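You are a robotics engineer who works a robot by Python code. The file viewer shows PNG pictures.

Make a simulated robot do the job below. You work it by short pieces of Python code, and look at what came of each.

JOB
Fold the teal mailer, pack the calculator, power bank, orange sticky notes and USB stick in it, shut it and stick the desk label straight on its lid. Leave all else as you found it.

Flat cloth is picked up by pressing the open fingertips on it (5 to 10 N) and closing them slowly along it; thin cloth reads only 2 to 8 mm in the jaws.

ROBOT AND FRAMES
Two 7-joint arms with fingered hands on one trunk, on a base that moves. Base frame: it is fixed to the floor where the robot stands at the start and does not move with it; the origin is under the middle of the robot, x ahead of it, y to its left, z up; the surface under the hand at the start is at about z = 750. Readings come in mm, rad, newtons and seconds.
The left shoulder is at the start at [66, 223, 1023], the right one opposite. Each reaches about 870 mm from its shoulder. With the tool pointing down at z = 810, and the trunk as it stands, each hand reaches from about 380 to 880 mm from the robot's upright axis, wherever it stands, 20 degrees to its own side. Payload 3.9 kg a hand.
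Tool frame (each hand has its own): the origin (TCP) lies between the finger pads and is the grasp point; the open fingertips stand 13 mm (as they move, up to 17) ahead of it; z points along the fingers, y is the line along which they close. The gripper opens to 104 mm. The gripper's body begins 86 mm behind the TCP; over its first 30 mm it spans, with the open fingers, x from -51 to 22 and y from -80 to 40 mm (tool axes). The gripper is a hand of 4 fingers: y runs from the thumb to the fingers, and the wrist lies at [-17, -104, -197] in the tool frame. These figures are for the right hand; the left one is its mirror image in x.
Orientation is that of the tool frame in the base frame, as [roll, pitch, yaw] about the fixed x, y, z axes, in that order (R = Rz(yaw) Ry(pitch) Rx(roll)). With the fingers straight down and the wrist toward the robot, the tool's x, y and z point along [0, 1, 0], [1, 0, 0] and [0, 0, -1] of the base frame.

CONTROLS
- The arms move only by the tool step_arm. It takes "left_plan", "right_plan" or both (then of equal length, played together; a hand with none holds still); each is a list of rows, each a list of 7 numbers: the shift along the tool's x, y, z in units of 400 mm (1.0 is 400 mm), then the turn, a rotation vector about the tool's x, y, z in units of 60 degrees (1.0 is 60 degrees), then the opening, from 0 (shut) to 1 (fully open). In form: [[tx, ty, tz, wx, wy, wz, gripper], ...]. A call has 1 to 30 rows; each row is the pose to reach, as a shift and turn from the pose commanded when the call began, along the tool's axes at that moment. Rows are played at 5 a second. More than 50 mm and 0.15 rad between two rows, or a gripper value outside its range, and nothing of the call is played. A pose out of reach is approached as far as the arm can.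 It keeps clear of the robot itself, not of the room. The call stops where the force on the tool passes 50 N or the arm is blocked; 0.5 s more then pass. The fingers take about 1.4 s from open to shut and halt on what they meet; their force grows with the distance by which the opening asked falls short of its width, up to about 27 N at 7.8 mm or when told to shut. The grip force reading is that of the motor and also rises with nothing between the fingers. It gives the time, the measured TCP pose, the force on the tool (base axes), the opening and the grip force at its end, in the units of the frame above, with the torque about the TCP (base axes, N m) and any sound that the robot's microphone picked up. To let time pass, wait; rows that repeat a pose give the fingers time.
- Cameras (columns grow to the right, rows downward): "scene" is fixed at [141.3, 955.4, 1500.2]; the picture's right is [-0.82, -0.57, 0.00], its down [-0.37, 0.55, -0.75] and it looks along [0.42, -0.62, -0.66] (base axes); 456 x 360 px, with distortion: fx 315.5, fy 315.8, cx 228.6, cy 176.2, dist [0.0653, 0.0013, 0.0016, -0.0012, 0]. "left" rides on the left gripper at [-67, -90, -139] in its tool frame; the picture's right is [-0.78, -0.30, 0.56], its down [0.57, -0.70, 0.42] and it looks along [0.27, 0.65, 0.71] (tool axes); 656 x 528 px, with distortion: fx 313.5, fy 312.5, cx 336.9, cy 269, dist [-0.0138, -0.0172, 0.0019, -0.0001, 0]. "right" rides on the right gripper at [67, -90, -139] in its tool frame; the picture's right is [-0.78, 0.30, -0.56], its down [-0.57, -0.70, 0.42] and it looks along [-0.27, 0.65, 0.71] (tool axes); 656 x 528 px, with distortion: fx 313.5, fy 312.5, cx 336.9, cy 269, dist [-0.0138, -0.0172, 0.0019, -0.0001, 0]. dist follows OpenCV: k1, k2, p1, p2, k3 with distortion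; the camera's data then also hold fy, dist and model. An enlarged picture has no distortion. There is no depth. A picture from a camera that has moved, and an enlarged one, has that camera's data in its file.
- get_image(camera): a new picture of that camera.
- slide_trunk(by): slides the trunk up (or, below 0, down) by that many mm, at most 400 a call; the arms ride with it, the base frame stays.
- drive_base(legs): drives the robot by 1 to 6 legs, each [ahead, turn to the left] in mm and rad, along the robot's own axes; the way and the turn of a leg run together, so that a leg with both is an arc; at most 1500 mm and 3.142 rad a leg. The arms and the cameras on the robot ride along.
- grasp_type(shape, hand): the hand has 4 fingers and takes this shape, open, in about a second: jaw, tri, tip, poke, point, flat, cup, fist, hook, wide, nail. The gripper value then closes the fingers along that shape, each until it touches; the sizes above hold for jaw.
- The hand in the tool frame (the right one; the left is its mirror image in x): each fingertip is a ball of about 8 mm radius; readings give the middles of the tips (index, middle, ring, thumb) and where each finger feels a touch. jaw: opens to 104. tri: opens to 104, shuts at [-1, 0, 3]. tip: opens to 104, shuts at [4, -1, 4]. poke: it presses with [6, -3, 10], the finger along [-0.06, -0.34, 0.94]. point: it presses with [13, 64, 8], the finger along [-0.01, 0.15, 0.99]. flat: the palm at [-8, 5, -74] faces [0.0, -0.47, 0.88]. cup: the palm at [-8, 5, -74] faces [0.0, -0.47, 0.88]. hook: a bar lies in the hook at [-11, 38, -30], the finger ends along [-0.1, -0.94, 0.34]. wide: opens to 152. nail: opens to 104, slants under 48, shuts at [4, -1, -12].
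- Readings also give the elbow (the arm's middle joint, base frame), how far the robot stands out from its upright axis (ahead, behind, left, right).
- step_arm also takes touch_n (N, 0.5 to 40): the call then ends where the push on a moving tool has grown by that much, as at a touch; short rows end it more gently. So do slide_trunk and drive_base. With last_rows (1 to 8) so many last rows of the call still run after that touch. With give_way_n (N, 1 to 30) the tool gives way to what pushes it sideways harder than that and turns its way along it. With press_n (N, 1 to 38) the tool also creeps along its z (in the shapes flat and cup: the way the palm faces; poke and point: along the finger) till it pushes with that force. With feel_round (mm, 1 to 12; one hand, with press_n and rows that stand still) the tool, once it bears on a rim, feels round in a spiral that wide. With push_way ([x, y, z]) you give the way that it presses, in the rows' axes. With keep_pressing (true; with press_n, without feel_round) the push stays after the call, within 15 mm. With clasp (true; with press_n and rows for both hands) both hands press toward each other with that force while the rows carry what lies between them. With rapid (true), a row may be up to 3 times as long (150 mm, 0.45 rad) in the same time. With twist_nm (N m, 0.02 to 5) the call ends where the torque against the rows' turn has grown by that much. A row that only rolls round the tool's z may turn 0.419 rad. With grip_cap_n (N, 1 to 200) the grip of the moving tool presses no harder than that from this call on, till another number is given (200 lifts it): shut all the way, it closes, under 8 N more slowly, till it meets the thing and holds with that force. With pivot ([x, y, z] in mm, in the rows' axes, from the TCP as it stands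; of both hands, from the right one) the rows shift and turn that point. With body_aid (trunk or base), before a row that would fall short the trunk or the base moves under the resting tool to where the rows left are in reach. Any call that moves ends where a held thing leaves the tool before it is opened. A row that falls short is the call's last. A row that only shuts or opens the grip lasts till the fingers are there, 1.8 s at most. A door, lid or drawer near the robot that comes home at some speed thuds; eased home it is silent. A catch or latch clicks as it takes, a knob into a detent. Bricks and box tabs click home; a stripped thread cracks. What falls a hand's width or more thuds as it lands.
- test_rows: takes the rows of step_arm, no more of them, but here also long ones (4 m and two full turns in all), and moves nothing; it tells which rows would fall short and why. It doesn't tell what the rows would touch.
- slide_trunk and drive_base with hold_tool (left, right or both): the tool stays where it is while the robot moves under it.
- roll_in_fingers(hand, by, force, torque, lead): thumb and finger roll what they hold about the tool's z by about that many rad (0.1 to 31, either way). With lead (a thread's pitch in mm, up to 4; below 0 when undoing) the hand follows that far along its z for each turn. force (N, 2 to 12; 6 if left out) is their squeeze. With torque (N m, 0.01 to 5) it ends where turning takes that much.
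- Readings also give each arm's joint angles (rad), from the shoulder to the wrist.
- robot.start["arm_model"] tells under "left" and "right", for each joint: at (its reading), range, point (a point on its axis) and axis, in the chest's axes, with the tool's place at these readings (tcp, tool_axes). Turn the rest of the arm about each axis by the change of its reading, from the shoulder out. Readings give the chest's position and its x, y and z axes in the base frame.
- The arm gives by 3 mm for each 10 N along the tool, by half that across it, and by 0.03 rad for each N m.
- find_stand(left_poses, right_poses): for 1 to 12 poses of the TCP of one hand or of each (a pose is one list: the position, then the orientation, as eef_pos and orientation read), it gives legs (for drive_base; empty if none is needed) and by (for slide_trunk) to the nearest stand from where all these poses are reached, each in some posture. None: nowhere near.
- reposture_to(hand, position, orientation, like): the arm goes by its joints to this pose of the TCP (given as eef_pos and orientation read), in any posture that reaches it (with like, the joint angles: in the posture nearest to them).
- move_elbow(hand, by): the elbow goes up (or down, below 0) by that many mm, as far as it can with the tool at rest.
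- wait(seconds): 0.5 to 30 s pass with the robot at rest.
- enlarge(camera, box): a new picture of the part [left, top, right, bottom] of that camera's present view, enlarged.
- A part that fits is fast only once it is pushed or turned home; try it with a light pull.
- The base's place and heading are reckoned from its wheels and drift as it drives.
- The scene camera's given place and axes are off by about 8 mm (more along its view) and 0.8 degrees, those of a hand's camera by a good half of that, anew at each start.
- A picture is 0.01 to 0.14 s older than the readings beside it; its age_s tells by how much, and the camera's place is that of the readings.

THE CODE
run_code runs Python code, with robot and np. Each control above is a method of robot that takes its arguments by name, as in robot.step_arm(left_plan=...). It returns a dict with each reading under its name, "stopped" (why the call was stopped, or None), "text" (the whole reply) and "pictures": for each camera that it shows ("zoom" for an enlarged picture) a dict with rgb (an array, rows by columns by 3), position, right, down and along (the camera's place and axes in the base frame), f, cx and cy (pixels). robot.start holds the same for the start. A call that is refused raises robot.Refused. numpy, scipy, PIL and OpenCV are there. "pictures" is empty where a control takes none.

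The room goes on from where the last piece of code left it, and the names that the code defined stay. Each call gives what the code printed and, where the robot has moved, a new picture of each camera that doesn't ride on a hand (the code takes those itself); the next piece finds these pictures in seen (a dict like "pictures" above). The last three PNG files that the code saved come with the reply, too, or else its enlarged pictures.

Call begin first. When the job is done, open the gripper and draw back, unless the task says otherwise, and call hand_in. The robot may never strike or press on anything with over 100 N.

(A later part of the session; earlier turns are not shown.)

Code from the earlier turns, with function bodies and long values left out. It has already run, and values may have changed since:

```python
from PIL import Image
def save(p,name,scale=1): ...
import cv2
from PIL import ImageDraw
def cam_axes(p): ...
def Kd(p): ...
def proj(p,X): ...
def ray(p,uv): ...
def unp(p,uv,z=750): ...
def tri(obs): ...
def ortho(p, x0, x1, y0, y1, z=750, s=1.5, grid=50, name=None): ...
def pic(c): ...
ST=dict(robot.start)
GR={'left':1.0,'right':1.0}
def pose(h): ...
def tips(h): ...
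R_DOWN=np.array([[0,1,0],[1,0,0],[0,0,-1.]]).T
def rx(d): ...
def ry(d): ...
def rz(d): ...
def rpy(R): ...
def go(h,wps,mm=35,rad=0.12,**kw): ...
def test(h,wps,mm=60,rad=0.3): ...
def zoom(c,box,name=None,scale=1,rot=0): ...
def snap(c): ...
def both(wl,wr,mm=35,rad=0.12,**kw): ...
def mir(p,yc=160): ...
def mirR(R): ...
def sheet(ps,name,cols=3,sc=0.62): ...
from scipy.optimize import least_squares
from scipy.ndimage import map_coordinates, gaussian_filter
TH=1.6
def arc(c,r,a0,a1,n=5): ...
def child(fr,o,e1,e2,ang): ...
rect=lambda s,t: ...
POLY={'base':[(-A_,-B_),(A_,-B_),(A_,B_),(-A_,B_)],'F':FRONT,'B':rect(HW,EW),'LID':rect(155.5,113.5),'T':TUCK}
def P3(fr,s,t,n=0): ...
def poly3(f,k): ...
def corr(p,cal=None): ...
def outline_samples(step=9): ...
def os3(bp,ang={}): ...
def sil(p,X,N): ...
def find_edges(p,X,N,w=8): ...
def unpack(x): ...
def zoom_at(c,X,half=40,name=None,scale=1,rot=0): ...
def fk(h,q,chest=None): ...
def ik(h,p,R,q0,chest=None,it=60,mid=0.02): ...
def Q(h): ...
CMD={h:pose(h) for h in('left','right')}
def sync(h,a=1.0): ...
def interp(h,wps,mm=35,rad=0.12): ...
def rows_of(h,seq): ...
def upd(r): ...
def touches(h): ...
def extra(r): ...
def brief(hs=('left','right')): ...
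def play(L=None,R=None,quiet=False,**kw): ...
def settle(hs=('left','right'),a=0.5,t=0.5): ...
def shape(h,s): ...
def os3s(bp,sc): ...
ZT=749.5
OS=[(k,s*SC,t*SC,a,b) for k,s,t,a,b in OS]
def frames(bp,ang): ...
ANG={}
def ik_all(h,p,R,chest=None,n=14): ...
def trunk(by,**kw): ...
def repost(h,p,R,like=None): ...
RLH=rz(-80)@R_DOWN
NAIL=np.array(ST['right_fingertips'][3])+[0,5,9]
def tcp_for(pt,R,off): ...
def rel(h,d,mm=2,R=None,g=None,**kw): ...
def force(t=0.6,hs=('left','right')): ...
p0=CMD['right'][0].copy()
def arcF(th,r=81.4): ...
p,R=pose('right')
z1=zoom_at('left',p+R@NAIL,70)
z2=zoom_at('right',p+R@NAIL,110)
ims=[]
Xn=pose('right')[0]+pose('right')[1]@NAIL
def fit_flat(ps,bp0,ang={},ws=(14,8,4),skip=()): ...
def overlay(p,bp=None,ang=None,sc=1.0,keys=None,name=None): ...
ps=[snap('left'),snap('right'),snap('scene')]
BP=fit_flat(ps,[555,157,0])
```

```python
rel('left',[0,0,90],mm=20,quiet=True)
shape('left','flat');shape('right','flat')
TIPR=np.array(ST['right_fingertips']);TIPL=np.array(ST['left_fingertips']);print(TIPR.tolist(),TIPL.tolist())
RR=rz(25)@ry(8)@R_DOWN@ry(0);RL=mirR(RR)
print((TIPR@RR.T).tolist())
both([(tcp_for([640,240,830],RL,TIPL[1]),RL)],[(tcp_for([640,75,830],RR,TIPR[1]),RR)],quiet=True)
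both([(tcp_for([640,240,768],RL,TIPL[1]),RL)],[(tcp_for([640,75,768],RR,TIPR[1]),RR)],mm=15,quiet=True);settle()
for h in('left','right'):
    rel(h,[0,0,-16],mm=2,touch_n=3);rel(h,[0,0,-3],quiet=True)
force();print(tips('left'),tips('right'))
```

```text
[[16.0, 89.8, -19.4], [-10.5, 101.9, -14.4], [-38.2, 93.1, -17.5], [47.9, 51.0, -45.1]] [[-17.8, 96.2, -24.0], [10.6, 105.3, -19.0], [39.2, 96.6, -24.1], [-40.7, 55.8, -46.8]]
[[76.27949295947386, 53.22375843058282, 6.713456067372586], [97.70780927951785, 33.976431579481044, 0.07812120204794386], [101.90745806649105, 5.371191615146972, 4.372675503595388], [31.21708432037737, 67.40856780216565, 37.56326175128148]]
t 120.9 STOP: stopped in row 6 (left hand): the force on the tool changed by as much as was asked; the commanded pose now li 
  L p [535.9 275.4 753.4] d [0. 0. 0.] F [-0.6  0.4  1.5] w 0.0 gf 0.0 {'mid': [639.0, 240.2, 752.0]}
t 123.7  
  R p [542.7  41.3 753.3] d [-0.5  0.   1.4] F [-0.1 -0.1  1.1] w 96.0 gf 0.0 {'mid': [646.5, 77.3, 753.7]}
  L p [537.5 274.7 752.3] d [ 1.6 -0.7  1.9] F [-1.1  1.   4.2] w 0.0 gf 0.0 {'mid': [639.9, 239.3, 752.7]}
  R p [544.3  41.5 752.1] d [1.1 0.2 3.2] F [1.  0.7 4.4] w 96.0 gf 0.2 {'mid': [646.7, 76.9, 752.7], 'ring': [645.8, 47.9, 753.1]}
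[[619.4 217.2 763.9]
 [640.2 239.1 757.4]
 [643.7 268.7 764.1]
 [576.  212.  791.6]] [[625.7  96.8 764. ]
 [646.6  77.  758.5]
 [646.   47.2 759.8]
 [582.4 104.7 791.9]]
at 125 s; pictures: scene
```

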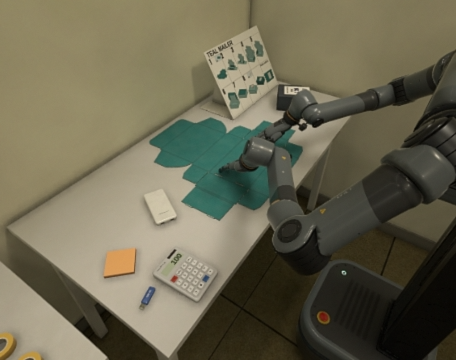

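```python
def rel2(dl,dr,mm=5,**kw):
    n=int(np.ceil(max(np.linalg.norm(dl),np.linalg.norm(dr))/mm))
    S={h:[(CMD[h][0]+np.array(d,float)*i/n,CMD[h][1],GR[h]) for i in range(1,n+1)] for h,d in(('left',dl),('right',dr))}
    return play(L=S['left'],R=S['right'],**kw)
rel2([-47.6,-1.5,-1],[-52.4,-1.5,-1]);force()
ps=[snap('left'),snap('right'),snap('scene')]
BP=fit_flat(ps,[556,158,0])
sheet([overlay(p) for p in ps[:2]],'a.png',2,1)
```

```text
t 127.9  
  L p [488.3 272.9 752.7] d [ 0.  -1.   3.3] F [0.3 0.6 4.5] w 0.0 gf 0.0 {'mid': [589.8, 238.2, 753.5]}
  R p [492.1  41.2 752.6] d [1.3 1.4 4.7] F [1.6 0.8 4. ] w 96.0 gf 0.0 {'mid': [593.6, 75.7, 753.3]}
  L p [488.3 272.9 753. ] d [ 0.  -1.   3.6] F [0.3 1.  6. ] w 0.0 gf 0.0 {'mid': [589.5, 238.3, 753.3]}
  R p [492.2  41.2 752.7] d [1.4 1.4 4.8] F [1.8 0.6 4.5] w 96.0 gf 0.0 {'mid': [594.3, 76.9, 753.8]}
fit [597.01, 159.05, 1.45] [81, 74, 126] 0.23
at 128 s; pictures: scene, a.png
```

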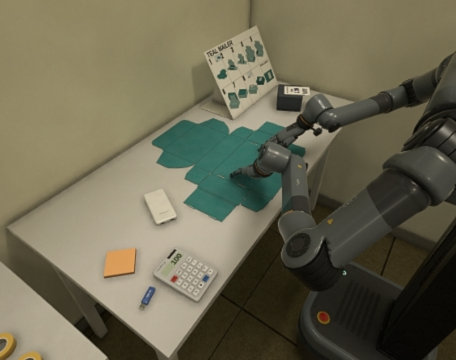

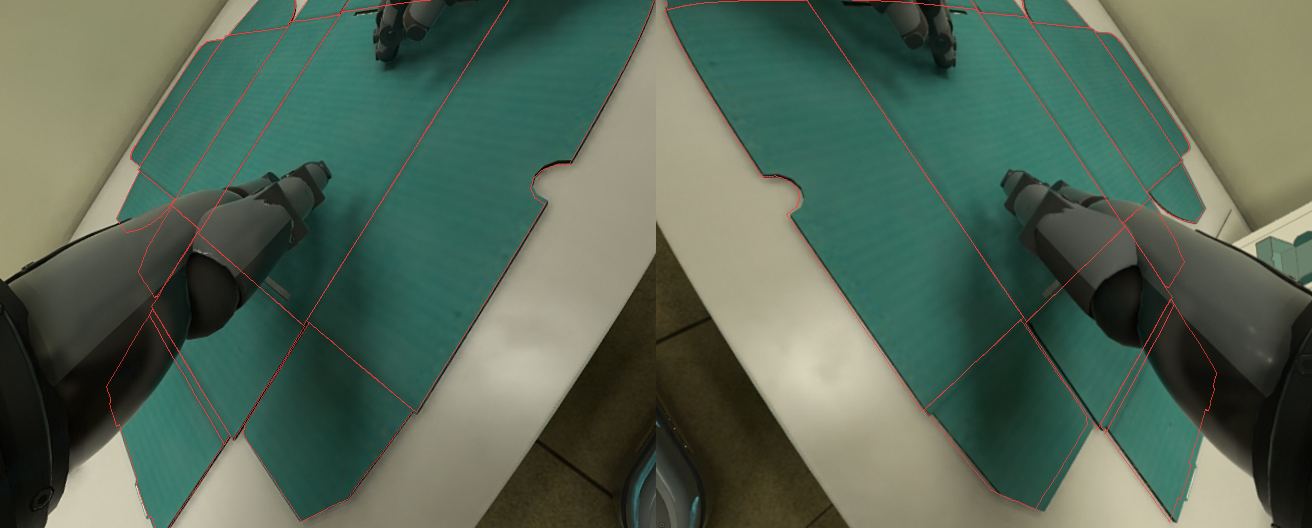

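```python
rel2([0,0,110],[0,0,110],mm=25,quiet=True)
RI=ry(5)@R_DOWN
both([([650,410,880],RI)],[([650,-95,880],RI)],quiet=True)
shape('left','nail');shape('right','nail')
both([(None,None,0.45)],[(None,None,0.45)],quiet=True);settle(t=1)
NI={h:np.array(ST[h+'_fingertips'][0])+[0,-5,9] for h in('left','right')};print(NI)
NT={h:np.array(ST[h+'_fingertips'][3])+[0,5,9] for h in('left','right')}
both([(tcp_for([682,410,757],RI,NI['left']),RI)],[(tcp_for([695,-95,757],RI,NI['right']),RI)],mm=20,quiet=True);settle()
for h in('left','right'):
    rel(h,[0,0,-12],mm=1.5,touch_n=1.5);rel(h,[0,0,-0.7],quiet=True)
force()
sheet([overlay(snap('left')),overlay(snap('right'))],'a.png',2,1)
```

```text
{'left': array([-10.1,  25.1,  -2.8]), 'right': array([ 9.7, 25.1, -2.3])}
t 141.3 STOP: stopped in row 7 (left hand): the force on the tool changed by as much as was asked; the commanded pose now li 
  L p [657.4 419.4 749.7] d [0. 0. 0.] F [ 0.6 -0.5  1.9] w 46.7 gf 0.0 {'idx': [684.3, 405.7, 751.4]}
t 143.9 STOP: stopped in row 8 (right hand): the force on the tool changed by as much as was asked; the commanded pose now l 
  R p [ 669.5 -104.6  747.3] d [0. 0. 0.] F [ 0.3  0.  -0.2] w 46.2 gf 0.0 {'idx': [696.0, -90.6, 749.7]}
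  L p [657.8 420.1 749. ] d [0.4 0.7 0. ] F [ 0.1 -0.2  0.2] w 47.4 gf 0.0 
  R p [ 669.7 -104.7  747.3] d [ 0.2 -0.1  0.7] F [-0.4  0.   0.4] w 47.1 gf 0.0 {'idx': [696.1, -91.0, 749.2]}
at 145 s; pictures: scene, a.png
```

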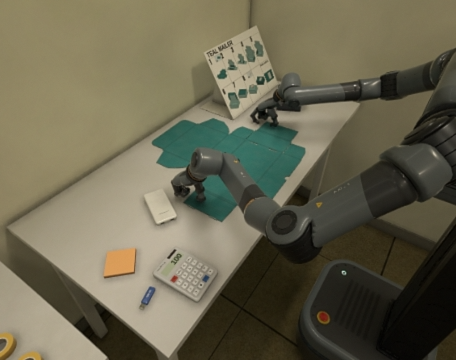

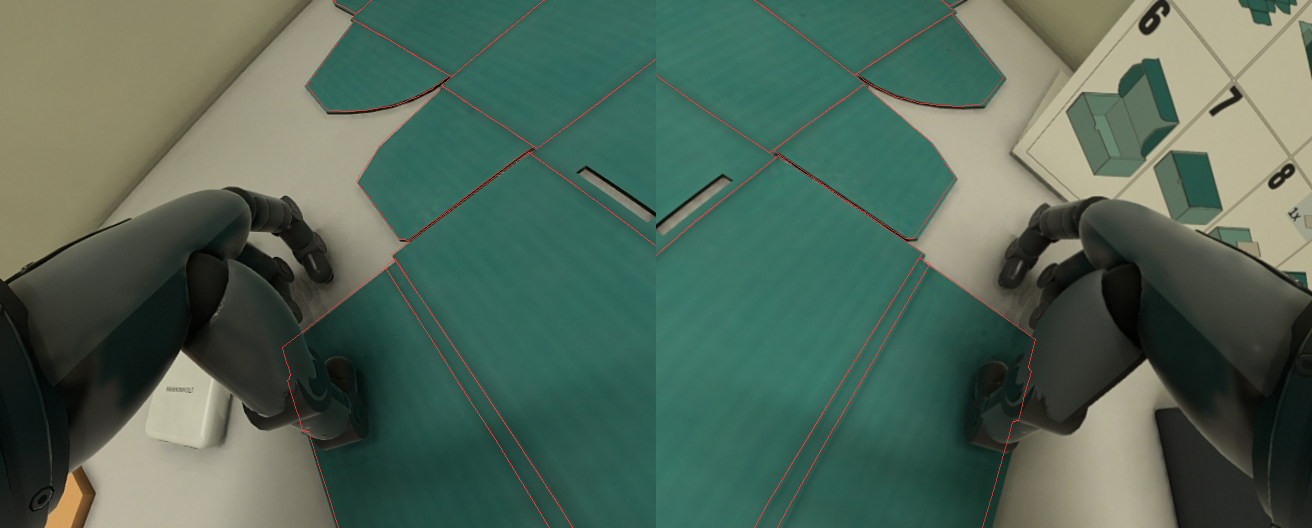

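```python
rel2([0,0,-1.5],[0,0,-0.7],quiet=True);force()
rel2([-35,0,0],[-42,0,0],mm=4,quiet=True);force()
ps=[snap('left'),snap('right'),snap('scene')]
BP=fit_flat(ps,[572,159,0.5])
sheet([overlay(p) for p in ps[:2]],'a.png',2,1)
```

```text
L p [658.5 419.6 748.8] d [1.1 0.2 1.3] F [0.4 0.4 2. ] w 46.4 gf 0.1 {'idx': [684.1, 405.4, 750.3]}
  R p [ 669.6 -104.6  747.1] d [0.1 0.  1.2] F [-1.2  0.3  2.1] w 46.3 gf 0.0 {'idx': [696.4, -90.7, 749.0]}
  L p [622.8 420.3 749.1] d [0.4 0.9 1.6] F [0.6 0.9 2.9] w 46.5 gf 0.1 {'idx': [648.8, 405.6, 750.7]}
  R p [ 627.6 -105.3  748.6] d [ 0.1 -0.7  2.7] F [0.4 0.4 2.2] w 46.0 gf 0.0 {'idx': [652.7, -92.5, 750.8]}
fit [576.51, 159.21, 0.67] [27, 27, 121] 0.12
at 150 s; pictures: scene, a.png
```

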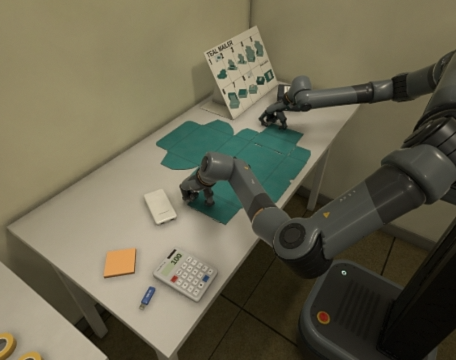

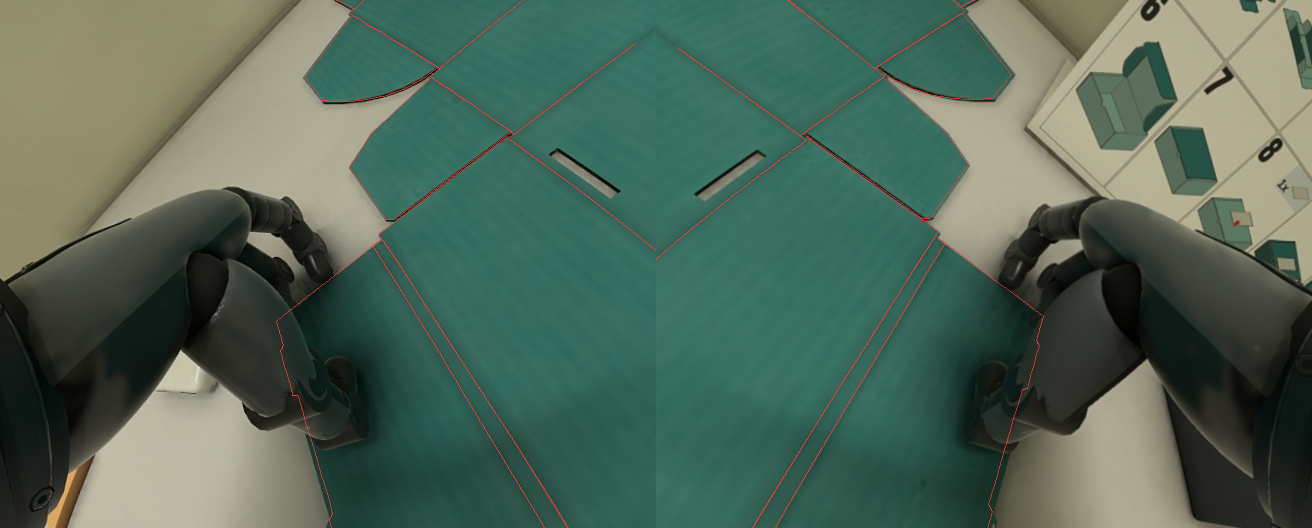

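```python
rel2([-76.5,0,0.3],[-82.5,0,0.3],mm=5,quiet=True);force()
rel2([6,0,0],[6,0,0],quiet=True);rel2([0,0,130],[0,0,130],mm=25,quiet=True)
r=upd(robot.drive_base(legs=[[-70,0]]));print(r['stopped'],ST['robot x, y, heading']);sync('left');sync('right')
both([(mir([430,-40,960]),mirR(rz(25)@R_DOWN))],[([430,-40,960],rz(25)@R_DOWN)],quiet=True);settle()
ps=[snap('left'),snap('right')]
BP=fit_flat(ps,[497,159,0]);bs=fit_flat([snap('scene')],BP)
sheet([overlay(p) for p in ps[:2]],'a.png',2,1)
```

```text
L p [545.  420.2 749.2] d [-0.9  0.8  1.4] F [0.4 0.5 3.1] w 46.4 gf 0.2 {'idx': [571.2, 407.0, 751.2]}
  R p [ 546.4 -103.4  748.9] d [1.4 1.2 2.7] F [-0.2  1.   1. ] w 46.3 gf 0.0 {'idx': [572.4, -90.4, 751.0]}
None [-68.5, 164.0, -0.015]
fit [494.92, 161.62, 0.1] [86, 91] 0.35
fit [496.68, 159.73, 0.36] [89] 0.13
at 160 s; pictures: scene, a.png
```

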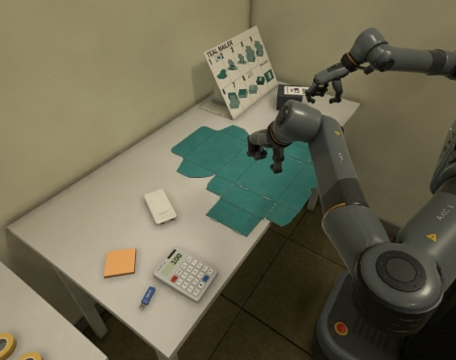

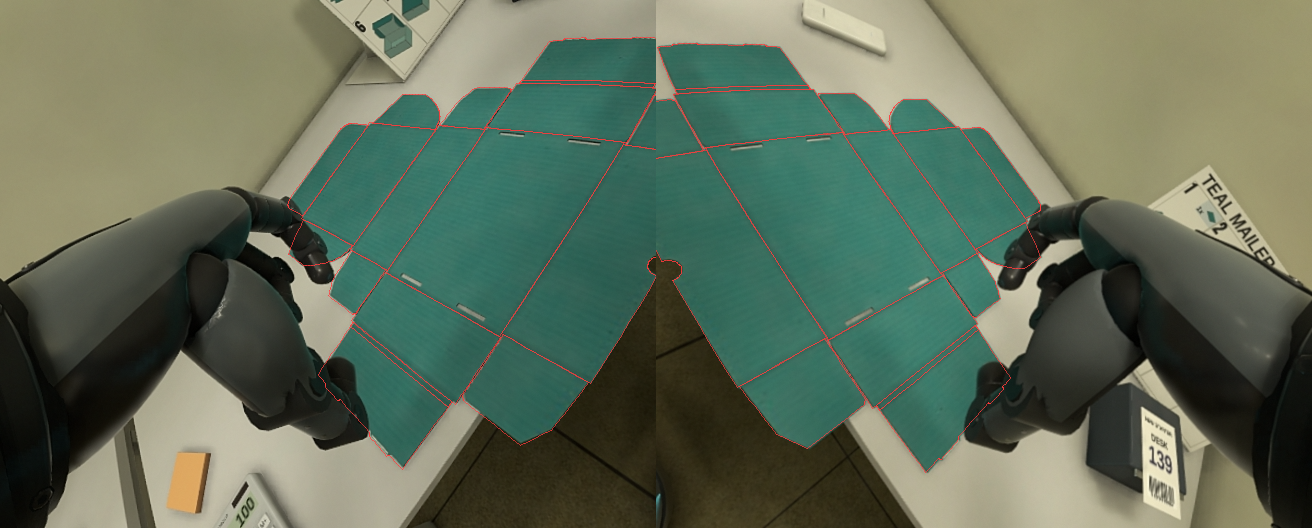

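```python
def hold(h,x,y,R,g=0.6,N=12,ztip=None):
    tp=np.array(ST[h+'_fingertips'])
    go(h,[([x,y,max(CMD[h][0][2],880)],R,g),([x,y,775],R,g)],mm=25,quiet=True);settle([h])
    rel(h,[0,0,-18],mm=2,touch_n=3,quiet=True)
    go(h,[(None,)]*6,press_n=N,keep_pressing=True,quiet=True);force(hs=[h])
shape('left','jaw');go('left',[(None,None,0.6)],quiet=True)
hold('left',518,228,RLH)
TB=np.array(ST['right_fingertips'][3]);RH=ry(-25)@R_DOWN
def hingeF(th,r,off,y):  # point at radius r along wall, 'off' outside of outer face
    f=frames(BP,{'F':th})['F'];return P3(f,r,y-BP[1],-off)
W=[(tcp_for([300,90,830],RH,TB),RH),(tcp_for([300,90,738],RH,TB),RH),(tcp_for(hingeF(0,68,12,90),RH,TB),RH)]+[(tcp_for(hingeF(t,68,9,90),RH,TB),RH) for t in range(0,130,15)]
test('right',W);
```

```text
t 168.4 STOP: stopped in row 8 (left hand): the force on the tool changed by as much as was asked; the commanded pose now li 
  L p [517.1 226.5 766. ] d [0. 0. 0.] F [-0.6  0.   1.6] w 61.6 gf 0.2 {'mid': [533.2, 191.5, 752.5]}
  L p [516.7 224.5 766.2] d [-0.1  0.1  0.3] F [-1.1  0.8 11.9] w 64.3 gf 2.7 {'mid': [532.5, 188.4, 752.7], 'th': [505.7, 269.2, 753.2]}
every row is in reach
right fingertips at the last pose, as now bent (base frame): [[494.0, 99.0, 839.0], [449.0, 78.0, 856.0], [443.0, 59.0, 861.0], [437.0, 90.0, 814.0]]
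at 170 s; pictures: scene
```

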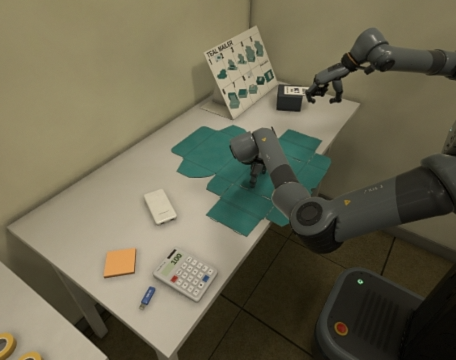

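```python
RH=ry(-30)@R_DOWN
go('right',[(tcp_for([300,90,850],RH,TB),RH),(tcp_for([305,90,738],RH,TB),RH)],mm=25,quiet=True);settle(['right'])
go('right',[(tcp_for(hingeF(0,66,12,90),RH,TB),RH)],mm=8,quiet=True);force(hs=['right'])
ims=[]
for a in ([0,3,5],[7,10],[13,16,20],[24,27,30]):
    go('right',[(tcp_for(hingeF(t,66,9,90),RH,TB),RH) for t in a],mm=4,quiet=True);force(1.0,hs=['right'])
ims=[overlay(snap(c),ang={'F':30}) for c in('left','right')]
sheet(ims,'a.png',2,1)
```

```text
R p [380.7  88.3 742.8] d [ 0.2  0.1 -0.2] F [-0.8  0.1 -0.5] w 46.0 gf 0.1 
  R p [379.9  88.7 751. ] d [-0.1  0.5 -0.7] F [-0.4 -0.1 -0.5] w 46.1 gf 0.0 {'th': [345.6, 88.8, 753.4]}
  R p [378.7  88.  757.1] d [-1.3 -0.2 -0.4] F [ 1.1  0.4 -2.6] w 46.2 gf 0.2 {'th': [344.7, 89.3, 759.8]}
  R p [380.7  89.6 769.5] d [-0.7  1.4  0.4] F [-1.5 -1.3 -4. ] w 45.7 gf 0.2 {'th': [349.1, 88.8, 771.2]}
  R p [383.7  88.8 779.8] d [-1.2  0.5 -0.4] F [ 0.3 -1.7 -3.9] w 46.0 gf 0.1 {'th': [351.5, 89.6, 780.6]}
at 185 s; pictures: scene, a.png
```

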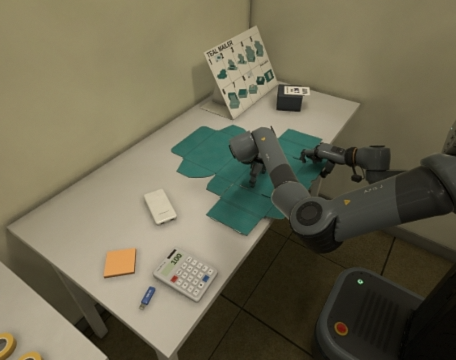

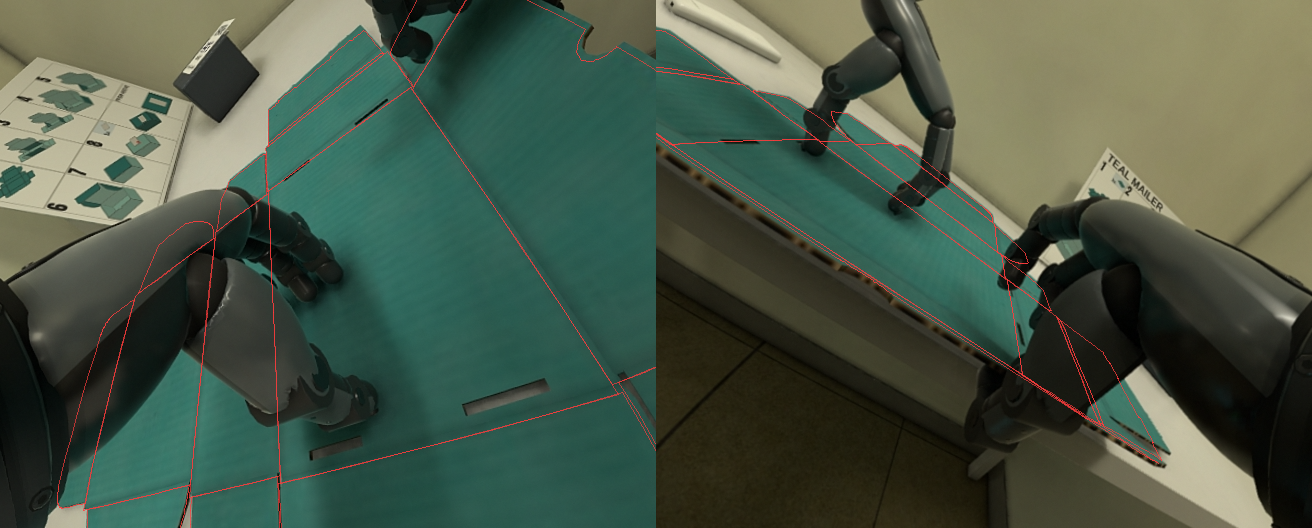

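```python
brief(['left'])
for a in (range(35,61,5),range(65,91,5),range(95,116,5)):
    go('right',[(tcp_for(hingeF(t,66,9,90),RH,TB),RH) for t in a],mm=6,quiet=True);force(1.0)
ims=[overlay(snap(c),ang={'F':115}) for c in('left','right')]
sheet(ims,'a.png',2,1)
```

```text
L p [518.  225.2 766.7] d [1.2 0.8 0.8] F [-1.6  1.2 12.6] w 60.7 gf 0.6 {'idx': [510.3, 183.2, 754.8], 'th': [506.2, 269.5, 754.2]}
  L p [518.9 226.7 769.3] d [2.1 2.3 3.4] F [ 2.4  0.8 11. ] w 60.5 gf 0.3 {'idx': [511.4, 184.0, 757.7], 'th': [507.4, 270.0, 757.1]}
  R p [405.5  87.3 805.4] d [-0.3 -1.  -2.2] F [-3.9 -2.1 -4.6] w 46.0 gf 0.0 {'th': [377.0, 88.0, 805.6]}
  L p [519.5 226.1 765.5] d [ 2.7  1.7 -0.4] F [ 3.  -0.6 11.5] w 59.8 gf 0.2 {'idx': [512.1, 183.4, 753.7], 'mid': [535.2, 190.6, 753.5], 'th': [509.1, 268.9, 753.1]}
  R p [437.1  88.2 820.7] d [-0.4 -0.1 -0.3] F [-2.9 -0.8 -1.7] w 46.1 gf 0.0 {'th': [408.9, 88.8, 819.2]}
  L p [519.9 226.1 765.4] d [ 3.1  1.7 -0.5] F [ 0.8  0.7 12.1] w 60.5 gf 0.9 {'idx': [512.3, 182.8, 753.3], 'mid': [535.6, 189.8, 753.6], 'th': [508.9, 270.1, 753.8]}
  R p [464.3  88.9 818.9] d [-2.   0.5  0.3] F [-2.9 -1.2 -0.7] w 46.2 gf 0.0 {'th': [437.9, 93.3, 810.4]}
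at 192 s; pictures: scene, a.png
```

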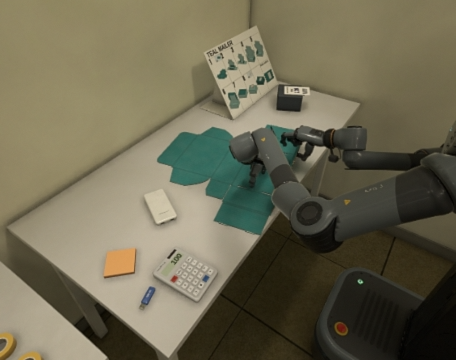

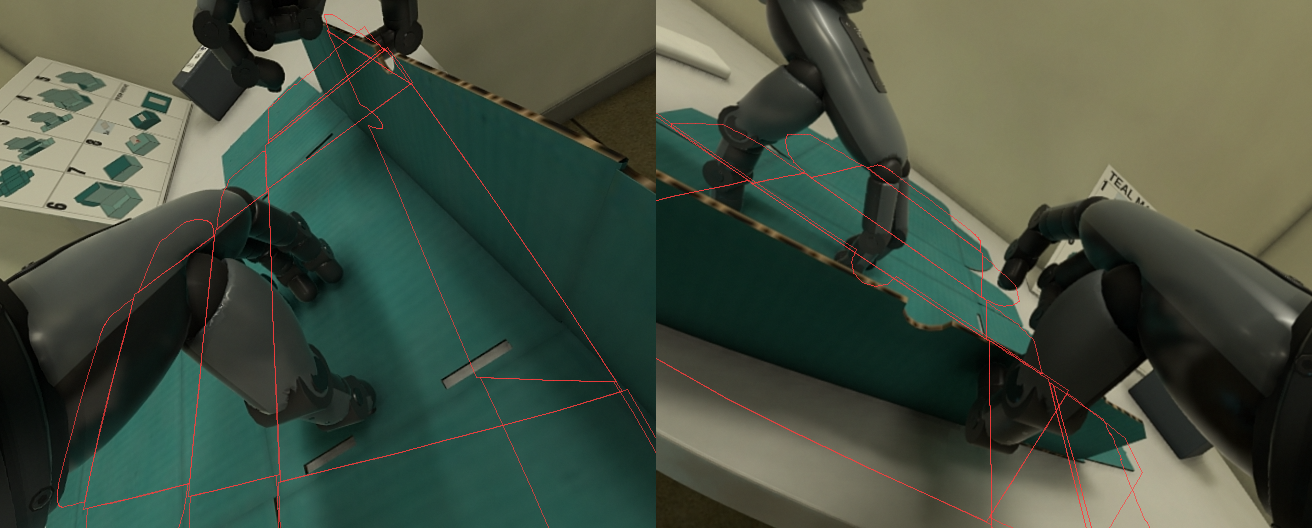

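```python
def classes(p):
    im=cv2.GaussianBlur(p['rgb'].astype(np.float32),(0,0),0.7);r,g,b=im[...,0],im[...,1],im[...,2]
    T=(g>r*1.35+6)&(b>r*1.1+3)&(g>25);B=(r>92)&(g<r*1.1)&(r>b*1.06)
    return T,B
def dens(k,n=4):
    q=np.array(POLY[k]);q2=np.roll(q,-1,0);out=[]
    for a,b in zip(q,q2):
        m=max(1,int(np.linalg.norm(b-a)/30));out+= [a+(b-a)*i/m for i in range(m)]
    return np.array(out)
DP={k:dens(k) for k in POLY}
def render(q,f,sc=1.0,keys=None):
    H,W=q['rgb'].shape[:2];m=np.zeros((int(H*sc),int(W*sc)),np.uint8)
    o=q['position'];al=q['along'];K,d=Kd(q);A=cam_axes(q)
    for k in (keys or POLY):
        X=P3(f[k],DP[k][:,0],DP[k][:,1]);c=(X-o)@A.T
        if c[:,2].max()<20:continue
        if c[:,2].min()<20:
            o2=[]
            for a,b in zip(c,np.roll(c,-1,0)):
                if a[2]>=20:o2.append(a)
                if (a[2]>=20)!=(b[2]>=20):o2.append(a+(b-a)*(20-a[2])/(b[2]-a[2]))
            c=np.array(o2)
        x=c[:,0]/c[:,2];y=c[:,1]/c[:,2];r2=np.minimum(x*x+y*y,2.0);ff=1+d[0]*r2+d[1]*r2*r2
        u=np.c_[K[0,0]*(x*ff+2*d[2]*np.clip(x*y,-1,1))+K[0,2],K[1,1]*(y*ff+d[2]*(r2+2*np.minimum(y*y,1)))+K[1,2]]
        cv2.fillPoly(m,[np.round(((u+.5)*sc-.5)*16).astype(np.int32)],1,shift=4)
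    return m
def getp(bp,ang,k): return bp['xyt'.index(k)] if k in('x','y','t') else ang.get(k,0.)
def setp(bp,ang,keys,v):
    bp=list(bp);ang=dict(ang)
    for k,a in zip(keys,v):
        if k in('x','y','t'):bp['xyt'.index(k)]=float(a)
        else:ang[k]=float(a)
    return bp,ang
def coarse(ps,keys,bp,ang,step=8.,sc=0.5):
    qs=[corr(p) for p in ps];Ws=[]
    for p in ps:
        T,B=classes(p);Ws.append(cv2.resize(T.astype(np.float32)-B.astype(np.float32),(int(T.shape[1]*sc),int(T.shape[0]*sc)),interpolation=cv2.INTER_AREA)*(3 if p['cam']=='scene' and 'dist' in p else 1))
    def score(v):
        b,a=setp(bp,ang,keys,v);f=frames(b,a);return sum(float((render(q,f,sc)*w).sum()) for q,w in zip(qs,Ws))
    v=np.array([getp(bp,ang,k) for k in keys],float);s=score(v);u=np.array([.35 if k=='t' else 1 for k in keys])
    while step>0.6:
        imp=False
        for i in range(len(v)):
            for sg in(1,-1):
                while True:
                    w=v.copy();w[i]+=sg*step*u[i];s2=score(w)
                    if s2>s+.5:v,s,imp=w,s2,True
                    else:break
        if not imp:step/=2
    return setp(bp,ang,keys,v)
ES=[]
for k in POLY:
    q=np.array(POLY[k]);c=q.mean(0)
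    for a,b in zip(q,np.roll(q,-1,0)):
        L=np.linalg.norm(b-a)
        if L<12:continue
        d=(b-a)/L
        for t in np.linspace(4,L-4,max(2,int(L/8))):ES.append((k,*(a+d*t),*d))
EK=np.array([e[0] for e in ES]);EV=np.array([e[1:] for e in ES],float)
def es3(f):
    X=np.zeros((len(ES),3));D=X.copy();N=X.copy()
    for k in POLY:
        i=EK==k;X[i]=P3(f[k],EV[i,0],EV[i,1]);D[i]=EV[i,2:3]*f[k][1]+EV[i,3:4]*f[k][2];N[i]=f[k][3]
    return X,D,N
def fine(ps,keys,bp,ang,ws=(7,4,3),verbose=True):
    qs=[corr(p) for p in ps];v0=np.array([getp(bp,ang,k) for k in keys],float);v=v0.copy()
    for w0 in ws:
        f=frames(*setp(bp,ang,keys,v));X,D,N=es3(f);E=[]
        for q in qs:
            w=w0*max(1,q['f']/500)**.7
            m=render(q,f);H,W=m.shape;u=proj(q,X);t=proj(q,X+D)-u;n=np.c_[t[:,1],-t[:,0]];n/=np.linalg.norm(n,axis=1,keepdims=True)+1e-9
            ok=(u[:,0]>w+3)&(u[:,0]<W-w-4)&(u[:,1]>w+3)&(u[:,1]<H-w-4);I=np.where(ok)[0]
            g=lambda pts:m[np.round(pts[:,1]).astype(int),np.round(pts[:,0]).astype(int)]
            a=g(u[I]+2.5*n[I]);b=g(u[I]-2.5*n[I]);n[I[(a==1)&(b==0)]]*=-1;I=I[a!=b]
            im=q['rgb'].astype(float);ts=np.arange(-w,w+.01,.25);e=[]
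            P=u[I][:,None]+ts[None,:,None]*n[I][:,None]
            R_=map_coordinates(im[...,0],[P[...,1],P[...,0]],order=1);G_=map_coordinates(im[...,1],[P[...,1],P[...,0]],order=1)
            sgn=np.sign(((proj(q,X+N)-u)*n).sum(1))
            for j,i in enumerate(I):
                r_,g_=R_[j],G_[j];a,b=r_[:3].mean(),r_[-3:].mean()
                if g_[:3].mean()<a*1.3+4 or b<85 or g_[-3:].mean()>b*1.1:continue
                k_=np.where(r_<(a+b)/2)[0]
                if len(k_):e.append((i,P[j,k_[-1]]+n[i]*.125,n[i].copy(),sgn[i]))
            E.append(e)
        def res(v):
            X,D,N=es3(frames(*setp(bp,ang,keys,v)));o=[(v-v0)*.02]
            for q,e in zip(qs,E):
                if not e:continue
                i=[a[0] for a in e];u=proj(q,X[i]+N[i]*np.array([a[3] for a in e])[:,None]*TH/2)
                o.append(((u-np.array([a[1] for a in e]))*np.array([a[2] for a in e])).sum(1)/max(1,q['f']/500)**.7)
            return np.concatenate(o)
        s=least_squares(res,v,loss='cauchy',f_scale=.8);v=s.x
    sd=np.sqrt(np.diag(np.linalg.inv(s.jac.T@s.jac+1e-9*np.eye(len(v)))))*.7
    if verbose:print('fit',' '.join(f'{k}={a:.1f}'+('?' if e>2 else '') for k,a,e in zip(keys,v,sd)),[len(e) for e in E],round(float(np.median(abs(s.fun))),2))
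    return setp(bp,ang,keys,v)
def scenez(box=(150,85,350,243)):
    z=dict(zoom('scene',box));z['cam']='scene';return z
def look(keys,step=8,cams=('left','right','scene'),name='a.png',show=True):
    global BP,ANG,PS
    keys=keys.split() if isinstance(keys,str) else keys
    PS=[scenez() if c=='scene' else snap(c) for c in cams]
    if keys:
        if step:BP,ANG=coarse(PS,keys,BP,ANG,step)
        BP,ANG=fine(PS,keys,BP,ANG)
    if show:sheet([overlay(p,sc=(1.44 if p['cam']=='scene' else 1)) for p in PS],name,3 if len(PS)!=2 else 2,.75 if len(PS)>2 else 1)
ANG={'F':90};BP=[505,161,12]
look('x y t F')
```

```text
fit x=526.3 y=157.1 t=12.7 F=74.4 [43, 90, 162] 0.22
at 192 s; pictures: a.png
```

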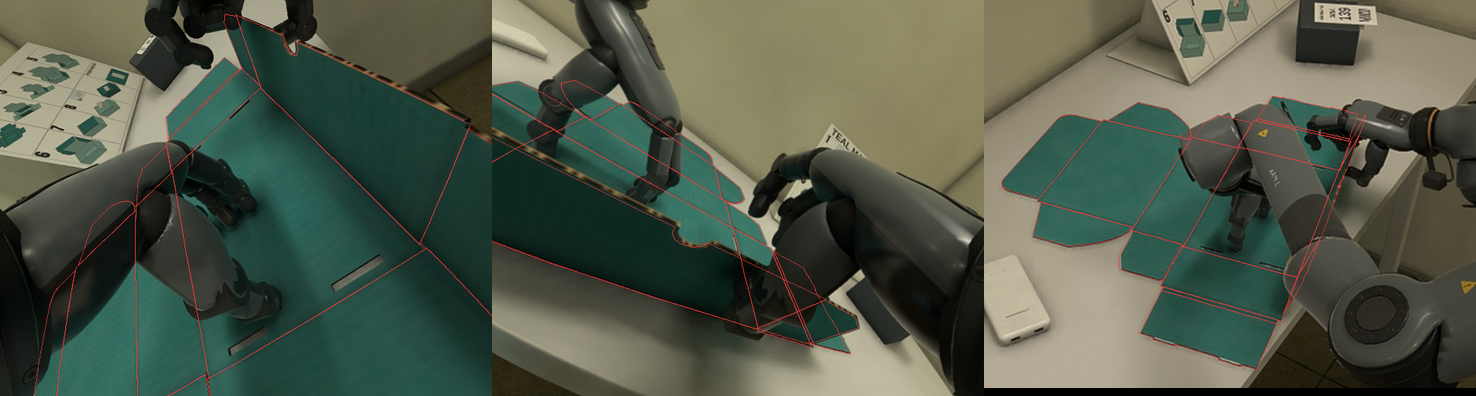

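```python
rel('right',[-70,-10,0],mm=8,quiet=True);force(2)
look('x y t F',show=False)
r=upd(robot.wait(seconds=10))
look('x y t F',step=0)
```

```text
L p [519.9 226.1 765.4] d [ 3.1  1.7 -0.5] F [ 0.6  0.  11.8] w 60.5 gf 0.4 {'idx': [511.9, 183.6, 753.6], 'mid': [534.8, 191.1, 753.8], 'th': [509.3, 270.2, 752.7]}
  R p [395.1  79.  818.8] d [-1.2  0.6  0.2] F [ 0.   0.1 -0.4] w 46.0 gf 0.2 
fit x=525.6 y=156.8 t=12.8 F=46.1 [64, 81, 168] 0.3
fit x=525.4 y=156.7 t=12.8 F=47.7 [73, 81, 176] 0.28
at 207 s; pictures: scene, a.png
```

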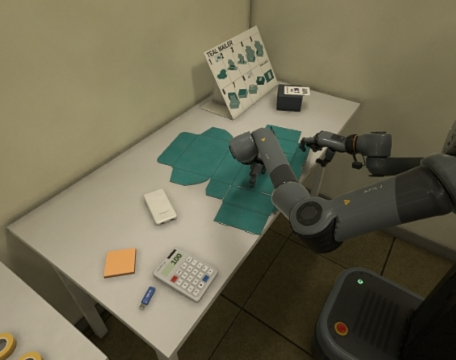

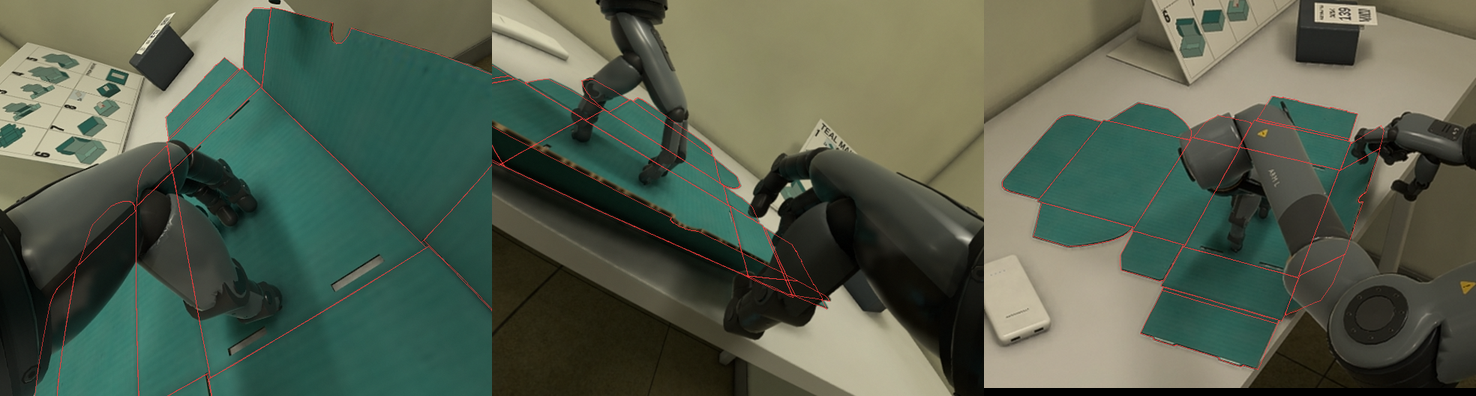

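```python
sync('left');rel('left',[0,0,130],mm=20,quiet=True)
def ikc(h,p,R,dx=0,dz=0,q0=None):
    c=np.array(ST['chest position'])+[dx,0,dz]
    q,e,m,el=ik(h,np.array(p,float),R,Q(h) if q0 is None else q0,c);return q,e,m,el
BPn=[490,150,13]
f=frames(BPn,{'F':47})
for dx,dz in((0,0),(70,-60),(120,-60),(120,-120)):
    print('dx',dx,'dz',dz)
    q=None;o=[]
    for th,yaw in((0,-55),(30,-60),(60,-70),(90,-77),(120,-77)):
        fb=frames(BPn,{'B':th})['B'];pt=P3(fb,185,150,-10)+[0,0,14*(th==0)]
        R=rz(yaw)@R_DOWN;q,e,m,el=ikc('left',tcp_for(pt,R,TIPL[0]),R,dx,dz,q);o.append((round(e),round(m,2)))
    print(' L',o)
    R=rz(13)@ry(-43)@R_DOWN;q,e,m,el=ikc('right',P3(f['F'],55,-35),R,dx,dz);print(' pinch',round(e),round(m,2),el)
    R=rz(13)@ry(-22)@R_DOWN;q,e,m,el=ikc('right',P3(f['F'],55,-35)+[20,0,175],R,dx,dz,q);print(' lift',round(e),round(m,2),el)
    R=rz(95)@R_DOWN;q,e,m,el=ikc('right',tcp_for(P3(f['base'],-25,-70,8),R,TIPR[1]),R,dx,dz,q);print(' hold',round(e),round(m,2),el)
```

```text
dx 0 dz 0
 L [(43, 0.47), (8, 0.11), (982, 0.0), (481, 0.0), (462, 0.0)]
 pinch 0 0.56 [ -82.9 -188.5  908.9]
 lift 0 0.08 [-10.   -6.8 873. ]
 hold 0 0.58 [ 164.3 -214.3  965. ]
dx 70 dz -60
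 L [(0, 0.95), (0, 0.81), (0, 0.68), (0, 0.64), (0, 0.28)]
 pinch 0 0.26 [ -46.1 -230.1  889. ]
 lift 69 0.0 [ 14.9  74.7 847.7]
 hold 0 0.59 [ 183.4 -271.7  926.3]
dx 120 dz -60
 L [(0, 1.0), (0, 0.86), (0, 0.73), (0, 0.45), (0, 0.18)]
 pinch 0 0.2 [ -10.6 -253.2  918.8]
 lift 149 0.0 [-54.5 104.7 927.8]
 hold 0 0.41 [ 190.2 -285.8  923.2]
dx 120 dz -120
 L [(0, 0.93), (0, 0.79), (0, 0.66), (0, 0.47), (0, 0.19)]
 pinch 0 0.03 [ -73.2 -204.6  866.7]
 lift 121 0.0 [114.8  74.3 781.7]
 hold 0 0.32 [ 203.7 -306.8  900.3]
at 208 s; pictures: scene
```

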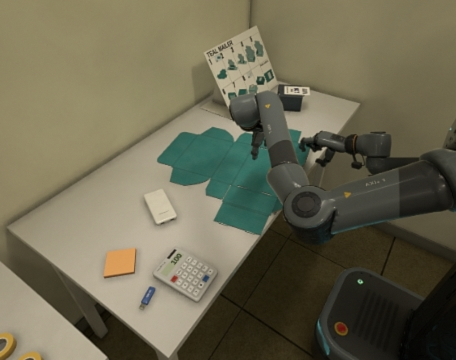

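```python
QN=np.array([0.6,1.0,-0.6,2.0,0.8,-1.2,0.6])
BPn=[512,155,13];f=frames(BPn,{'F':47})
for dx,dz in((30,0),(60,0),(60,-40),(90,0)):
    print('dx',dx,'dz',dz)
    q=QN;o=[]
    for th,yaw in((0,-40),(30,-55),(60,-70),(90,-77),(120,-77)):
        fb=frames(BPn,{'B':th})['B'];pt=P3(fb,170,150,-10)+[0,0,14*(th==0)]
        R=rz(yaw)@R_DOWN;q,e,m,el=ikc('left',tcp_for(pt,R,TIPL[0]),R,dx,dz,q);o.append((round(e),round(m,2)))
    print(' L',o)
    R=rz(13)@ry(-43)@R_DOWN;q,e,m,el=ikc('right',P3(f['F'],55,-35),R,dx,dz,QN);print(' pinch',round(e),round(m,2),el)
    R=rz(13)@ry(-30)@R_DOWN;q,e,m,el=ikc('right',P3(f['F'],55,-35)+[25,0,135],R,dx,dz,q);print(' lift',round(e),round(m,2),el,np.round(q,1))
```

```text
dx 30 dz 0
 L [(0, 1.0), (0, 0.91), (0, 0.7), (0, 0.69), (0, 0.57)]
 pinch 0 0.55 [ -58.2 -186.7  909.7]
 lift 0 0.11 [-43.3 -44.3 877. ] [-0.3  0.  -0.7  2.4 -0.5 -1.   0.2]
dx 60 dz 0
 L [(0, 1.21), (0, 0.95), (0, 0.74), (0, 0.73), (0, 0.45)]
 pinch 0 0.5 [ -34.3 -209.2  924.5]
 lift 0 0.04 [-55.2 -27.2 892.4] [-0.5 -0.  -0.8  2.5 -0.5 -0.9  0.2]
dx 60 dz -40
 L [(0, 1.15), (0, 0.9), (0, 0.7), (0, 0.69), (0, 0.43)]
 pinch 0 0.37 [ -35.9 -214.2  888.3]
 lift 10 0.0 [-38.6  11.  853.8] [-0.5 -0.2 -0.8  2.5 -0.5 -1.1  0. ]
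dx 90 dz 0
 L [(0, 1.09), (0, 0.99), (0, 0.78), (0, 0.68), (0, 0.35)]
 pinch 0 0.46 [  -8.  -228.7  939.4]
 lift 14 0.0 [-59.5 -38.6 907.5] [-0.6  0.  -0.8  2.5 -0.6 -0.9  0.2]
at 208 s; pictures: none, as the robot has not moved
```

```python
def drive(legs,**kw):
    r=upd(robot.drive_base(legs=legs,**kw));print('drive',r['stopped'],ST['robot x, y, heading'],extra(r));sync('left');sync('right')
go('right',[([370,40,900],rz(13)@ry(-35)@R_DOWN)],quiet=True)
go('left',[([520,400,930],rz(-35)@R_DOWN)],quiet=True)
drive([[30,0]])
shape('left','flat');shape('right','jaw');go('right',[(None,None,0.4)],quiet=True);settle()
look('x y t F',step=2,show=False)
f=frames(BP,ANG)['F']
def Rpinch(fr):  # tool z toward hinge, tool y along inner normal
    z=-fr[1];y=fr[3];return np.c_[np.cross(y,z),y,z]
RP=Rpinch(f)
go('right',[(P3(f,120,-35),RP),(P3(f,58,-35),RP)],mm=12,quiet=True);force(hs=['right'])
go('right',[(None,None,0)],grip_cap_n=15);force(hs=['right'])
look('x y t F',step=2)
```

```text
drive None [-35.7, 162.8, -0.004] 
fit x=526.3 y=156.7 t=12.8 F=47.5 [142, 147, 172] 0.28
  R p [414.9  95.5 793. ] d [-0.9 -0.3 -0.1] F [-0.4  0.   0.8] w 41.6 gf 0.1 
t 222.5  
  R p [414.9  95.5 792.8] d [-0.9 -0.3 -0.3] F [0.4 0.8 0.3] w 0.4 gf 15.0 {'idx': [414.9, 103.0, 789.0], 'mid': [418.6, 85.0, 789.7], 'ring': [420.5, 66.0, 790.1], 'th': [413.6, 95.5, 789.1]}
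  R p [415.   95.5 792.9] d [-0.8 -0.3 -0.2] F [-0.1  0.  -0.9] w 0.3 gf 15.2 {'idx': [416.4, 103.3, 789.1], 'mid': [418.7, 86.4, 790.0], 'ring': [420.7, 65.4, 791.3], 'th': [413.2, 94.5, 788.5]}
fit x=526.1 y=156.7 t=12.8 F=46.4 [142, 71, 151] 0.42
at 223 s; pictures: scene, a.png
```

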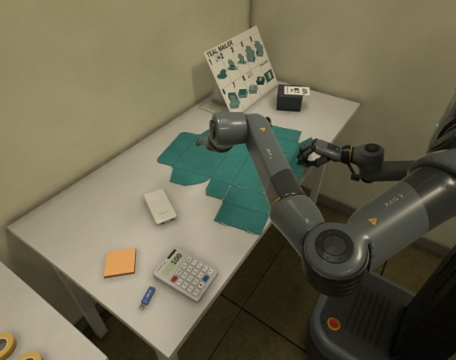

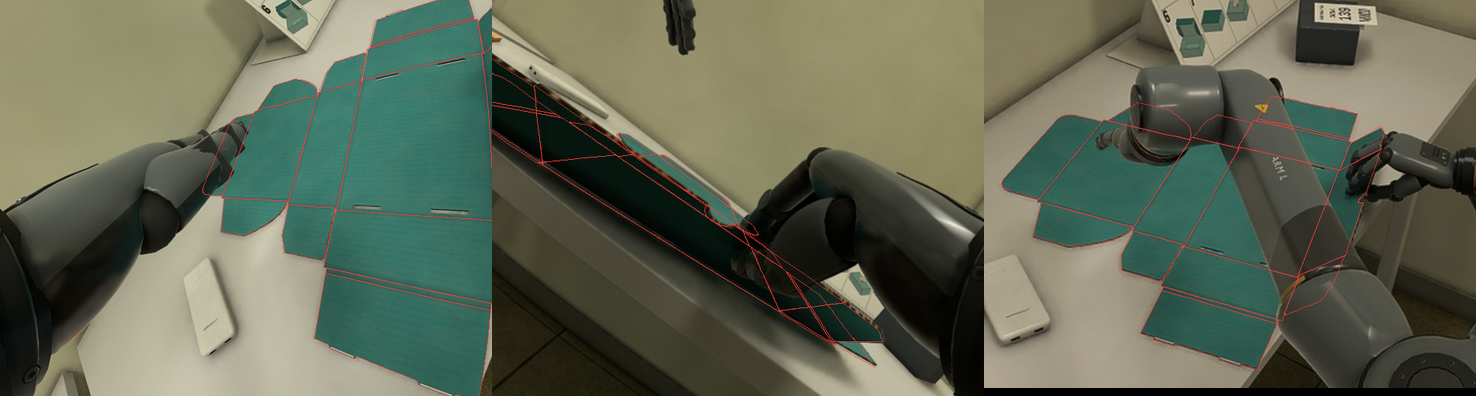

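```python
TIPL=np.array(ST['left_fingertips']);print(TIPL.tolist())
for BPn in([512,155,13],[505,150,22],[495,150,22]):
    q=QN;o=[]
    for th,yaw in((0,-80),(30,-85),(60,-90),(90,-90),(120,-90)):
        fb=frames(BPn,{'B':th})['B'];pt=P3(fb,170,155,-10)+[0,0,20*(th==0)]
        R=rz(yaw+BPn[2])@R_DOWN;q,e,m,el=ikc('left',tcp_for(pt,R,TIPL[0]),R,0,0,q);o.append((round(e),round(m,2),round(q[3],2)))
    print(BPn,o)
    f=frames(BPn,{'F':47})
    R=rz(BPn[2])@ry(-30)@R_DOWN;q,e,m,el=ikc('right',P3(f['F'],58,-35)+[25,0,135],R);print(' lift',round(e),round(m,2),el,np.round(q,1))
    for yw in(60,80):
        R=rz(yw+BPn[2])@R_DOWN;q,e,m,el=ikc('right',tcp_for(P3(f['base'],-25,-70,8),R,TIPR[1]),R,0,0,QN);print(' hold',round(e),round(m,2),el)
```

```text
[[-16.9, 95.7, -24.8], [11.0, 105.9, -19.1], [38.9, 97.4, -23.0], [-40.7, 55.9, -46.7]]
[512, 155, 13] [(66, 0.08, np.float64(0.11)), (40, 0.08, np.float64(0.11)), (1870, 0.0, np.float64(0.03)), (1901, 0.0, np.float64(0.03)), (1834, 0.0, np.float64(0.03))]
 lift 0 0.1 [-47.1 -34.9 878. ] [-0.3 -0.  -0.7  2.4 -0.4 -1.   0.2]
 hold 0 0.63 [ 153.4 -291.4 1023.6]
 hold 0 0.84 [ 202.6 -256.3 1018.3]
[505, 150, 22] [(0, 0.71, np.float64(0.74)), (0, 0.79, np.float64(1.01)), (0, 0.73, np.float64(1.41)), (0, 0.65, np.float64(1.86)), (0, 0.32, np.float64(2.19))]
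 lift 0 0.04 [  81.3 -307.4 1009.7] [ 0.1  1.1 -0.8  2.5 -0.3 -0.9  1.2]
 hold 0 0.79 [ 175.2 -277.1 1019.9]
 hold 0 0.71 [ 231.3 -232.4 1022.4]
[495, 150, 22] [(0, 0.83, np.float64(0.86)), (0, 0.8, np.float64(1.09)), (0, 0.75, np.float64(1.47)), (0, 0.61, np.float64(1.9)), (0, 0.29, np.float64(2.22))]
 lift 0 0.01 [  76.  -310.5 1013.4] [ 0.1  1.1 -0.8  2.5 -0.3 -0.9  1.2]
 hold 0 0.74 [ 168.1 -282.3 1021.5]
 hold 0 0.72 [ 223.8 -239.9 1021.9]
at 223 s; pictures: none, as the robot has not moved
```

```python
def box_T(bp): return rz(bp[2]),np.array([bp[0],bp[1],ZT])
def carry(h,bp0,bp1,dz=0,n=10):
    p,R=CMD[h];R0,t0=box_T(bp0);W=[]
    for i in range(1,n+1):
        b=np.array(bp0[:3])+(np.array(bp1[:3])-np.array(bp0[:3]))*i/n;R1,t1=box_T(b)
        W.append((R1@R0.T@(p-t0)+t1+[0,0,dz*min(1,i/2)],R1@R0.T@R))
    return W
BPn=[508,152,22]
go('right',carry('right',BP,BPn,2),quiet=True);force(hs=['right']);BP=BPn
look('x y t F',step=2,show=False)
PDOWN=(CMD['right'][0]-[0,0,2],CMD['right'][1].copy())
Rb=rz(BP[2]);PUP=(PDOWN[0]+Rb@[15,0,120],Rb@ry(8)@Rb.T@PDOWN[1])
go('right',[PUP],mm=10);force(hs=['right'])
sheet([snap('left'),Image.fromarray(scenez((130,75,330,233))['rgb']).resize((669,528))],'a.png',2,1)
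```

```text
R p [408.3  74.1 794.3] d [-0.6 -0.1 -0.8] F [-0.6 -0.5  0.6] w 0.4 gf 15.1 {'idx': [407.7, 80.8, 789.9], 'mid': [412.2, 63.8, 791.6], 'ring': [417.0, 45.5, 792.1], 'th': [407.2, 73.3, 789.4]}
fit x=514.3 y=141.0 t=16.5 F=48.0 [137, 59, 139] 0.3
t 229.2  
  R p [420.4  77.7 914.4] d [-2.9 -0.8  1.3] F [ 0.7  0.  -1.3] w 0.4 gf 15.0 {'idx': [419.3, 85.0, 912.3], 'mid': [423.2, 67.3, 912.3], 'ring': [428.3, 49.8, 912.4], 'th': [419.2, 77.3, 910.6]}
  R p [420.7  77.7 914.1] d [-2.6 -0.8  1. ] F [-1.3 -0.5 -1.5] w 0.4 gf 15.1 {'idx': [420.8, 85.1, 912.0], 'mid': [423.0, 67.0, 912.1], 'ring': [428.7, 49.8, 912.1], 'th': [419.2, 77.7, 909.1]}
at 230 s; pictures: scene, a.png
```

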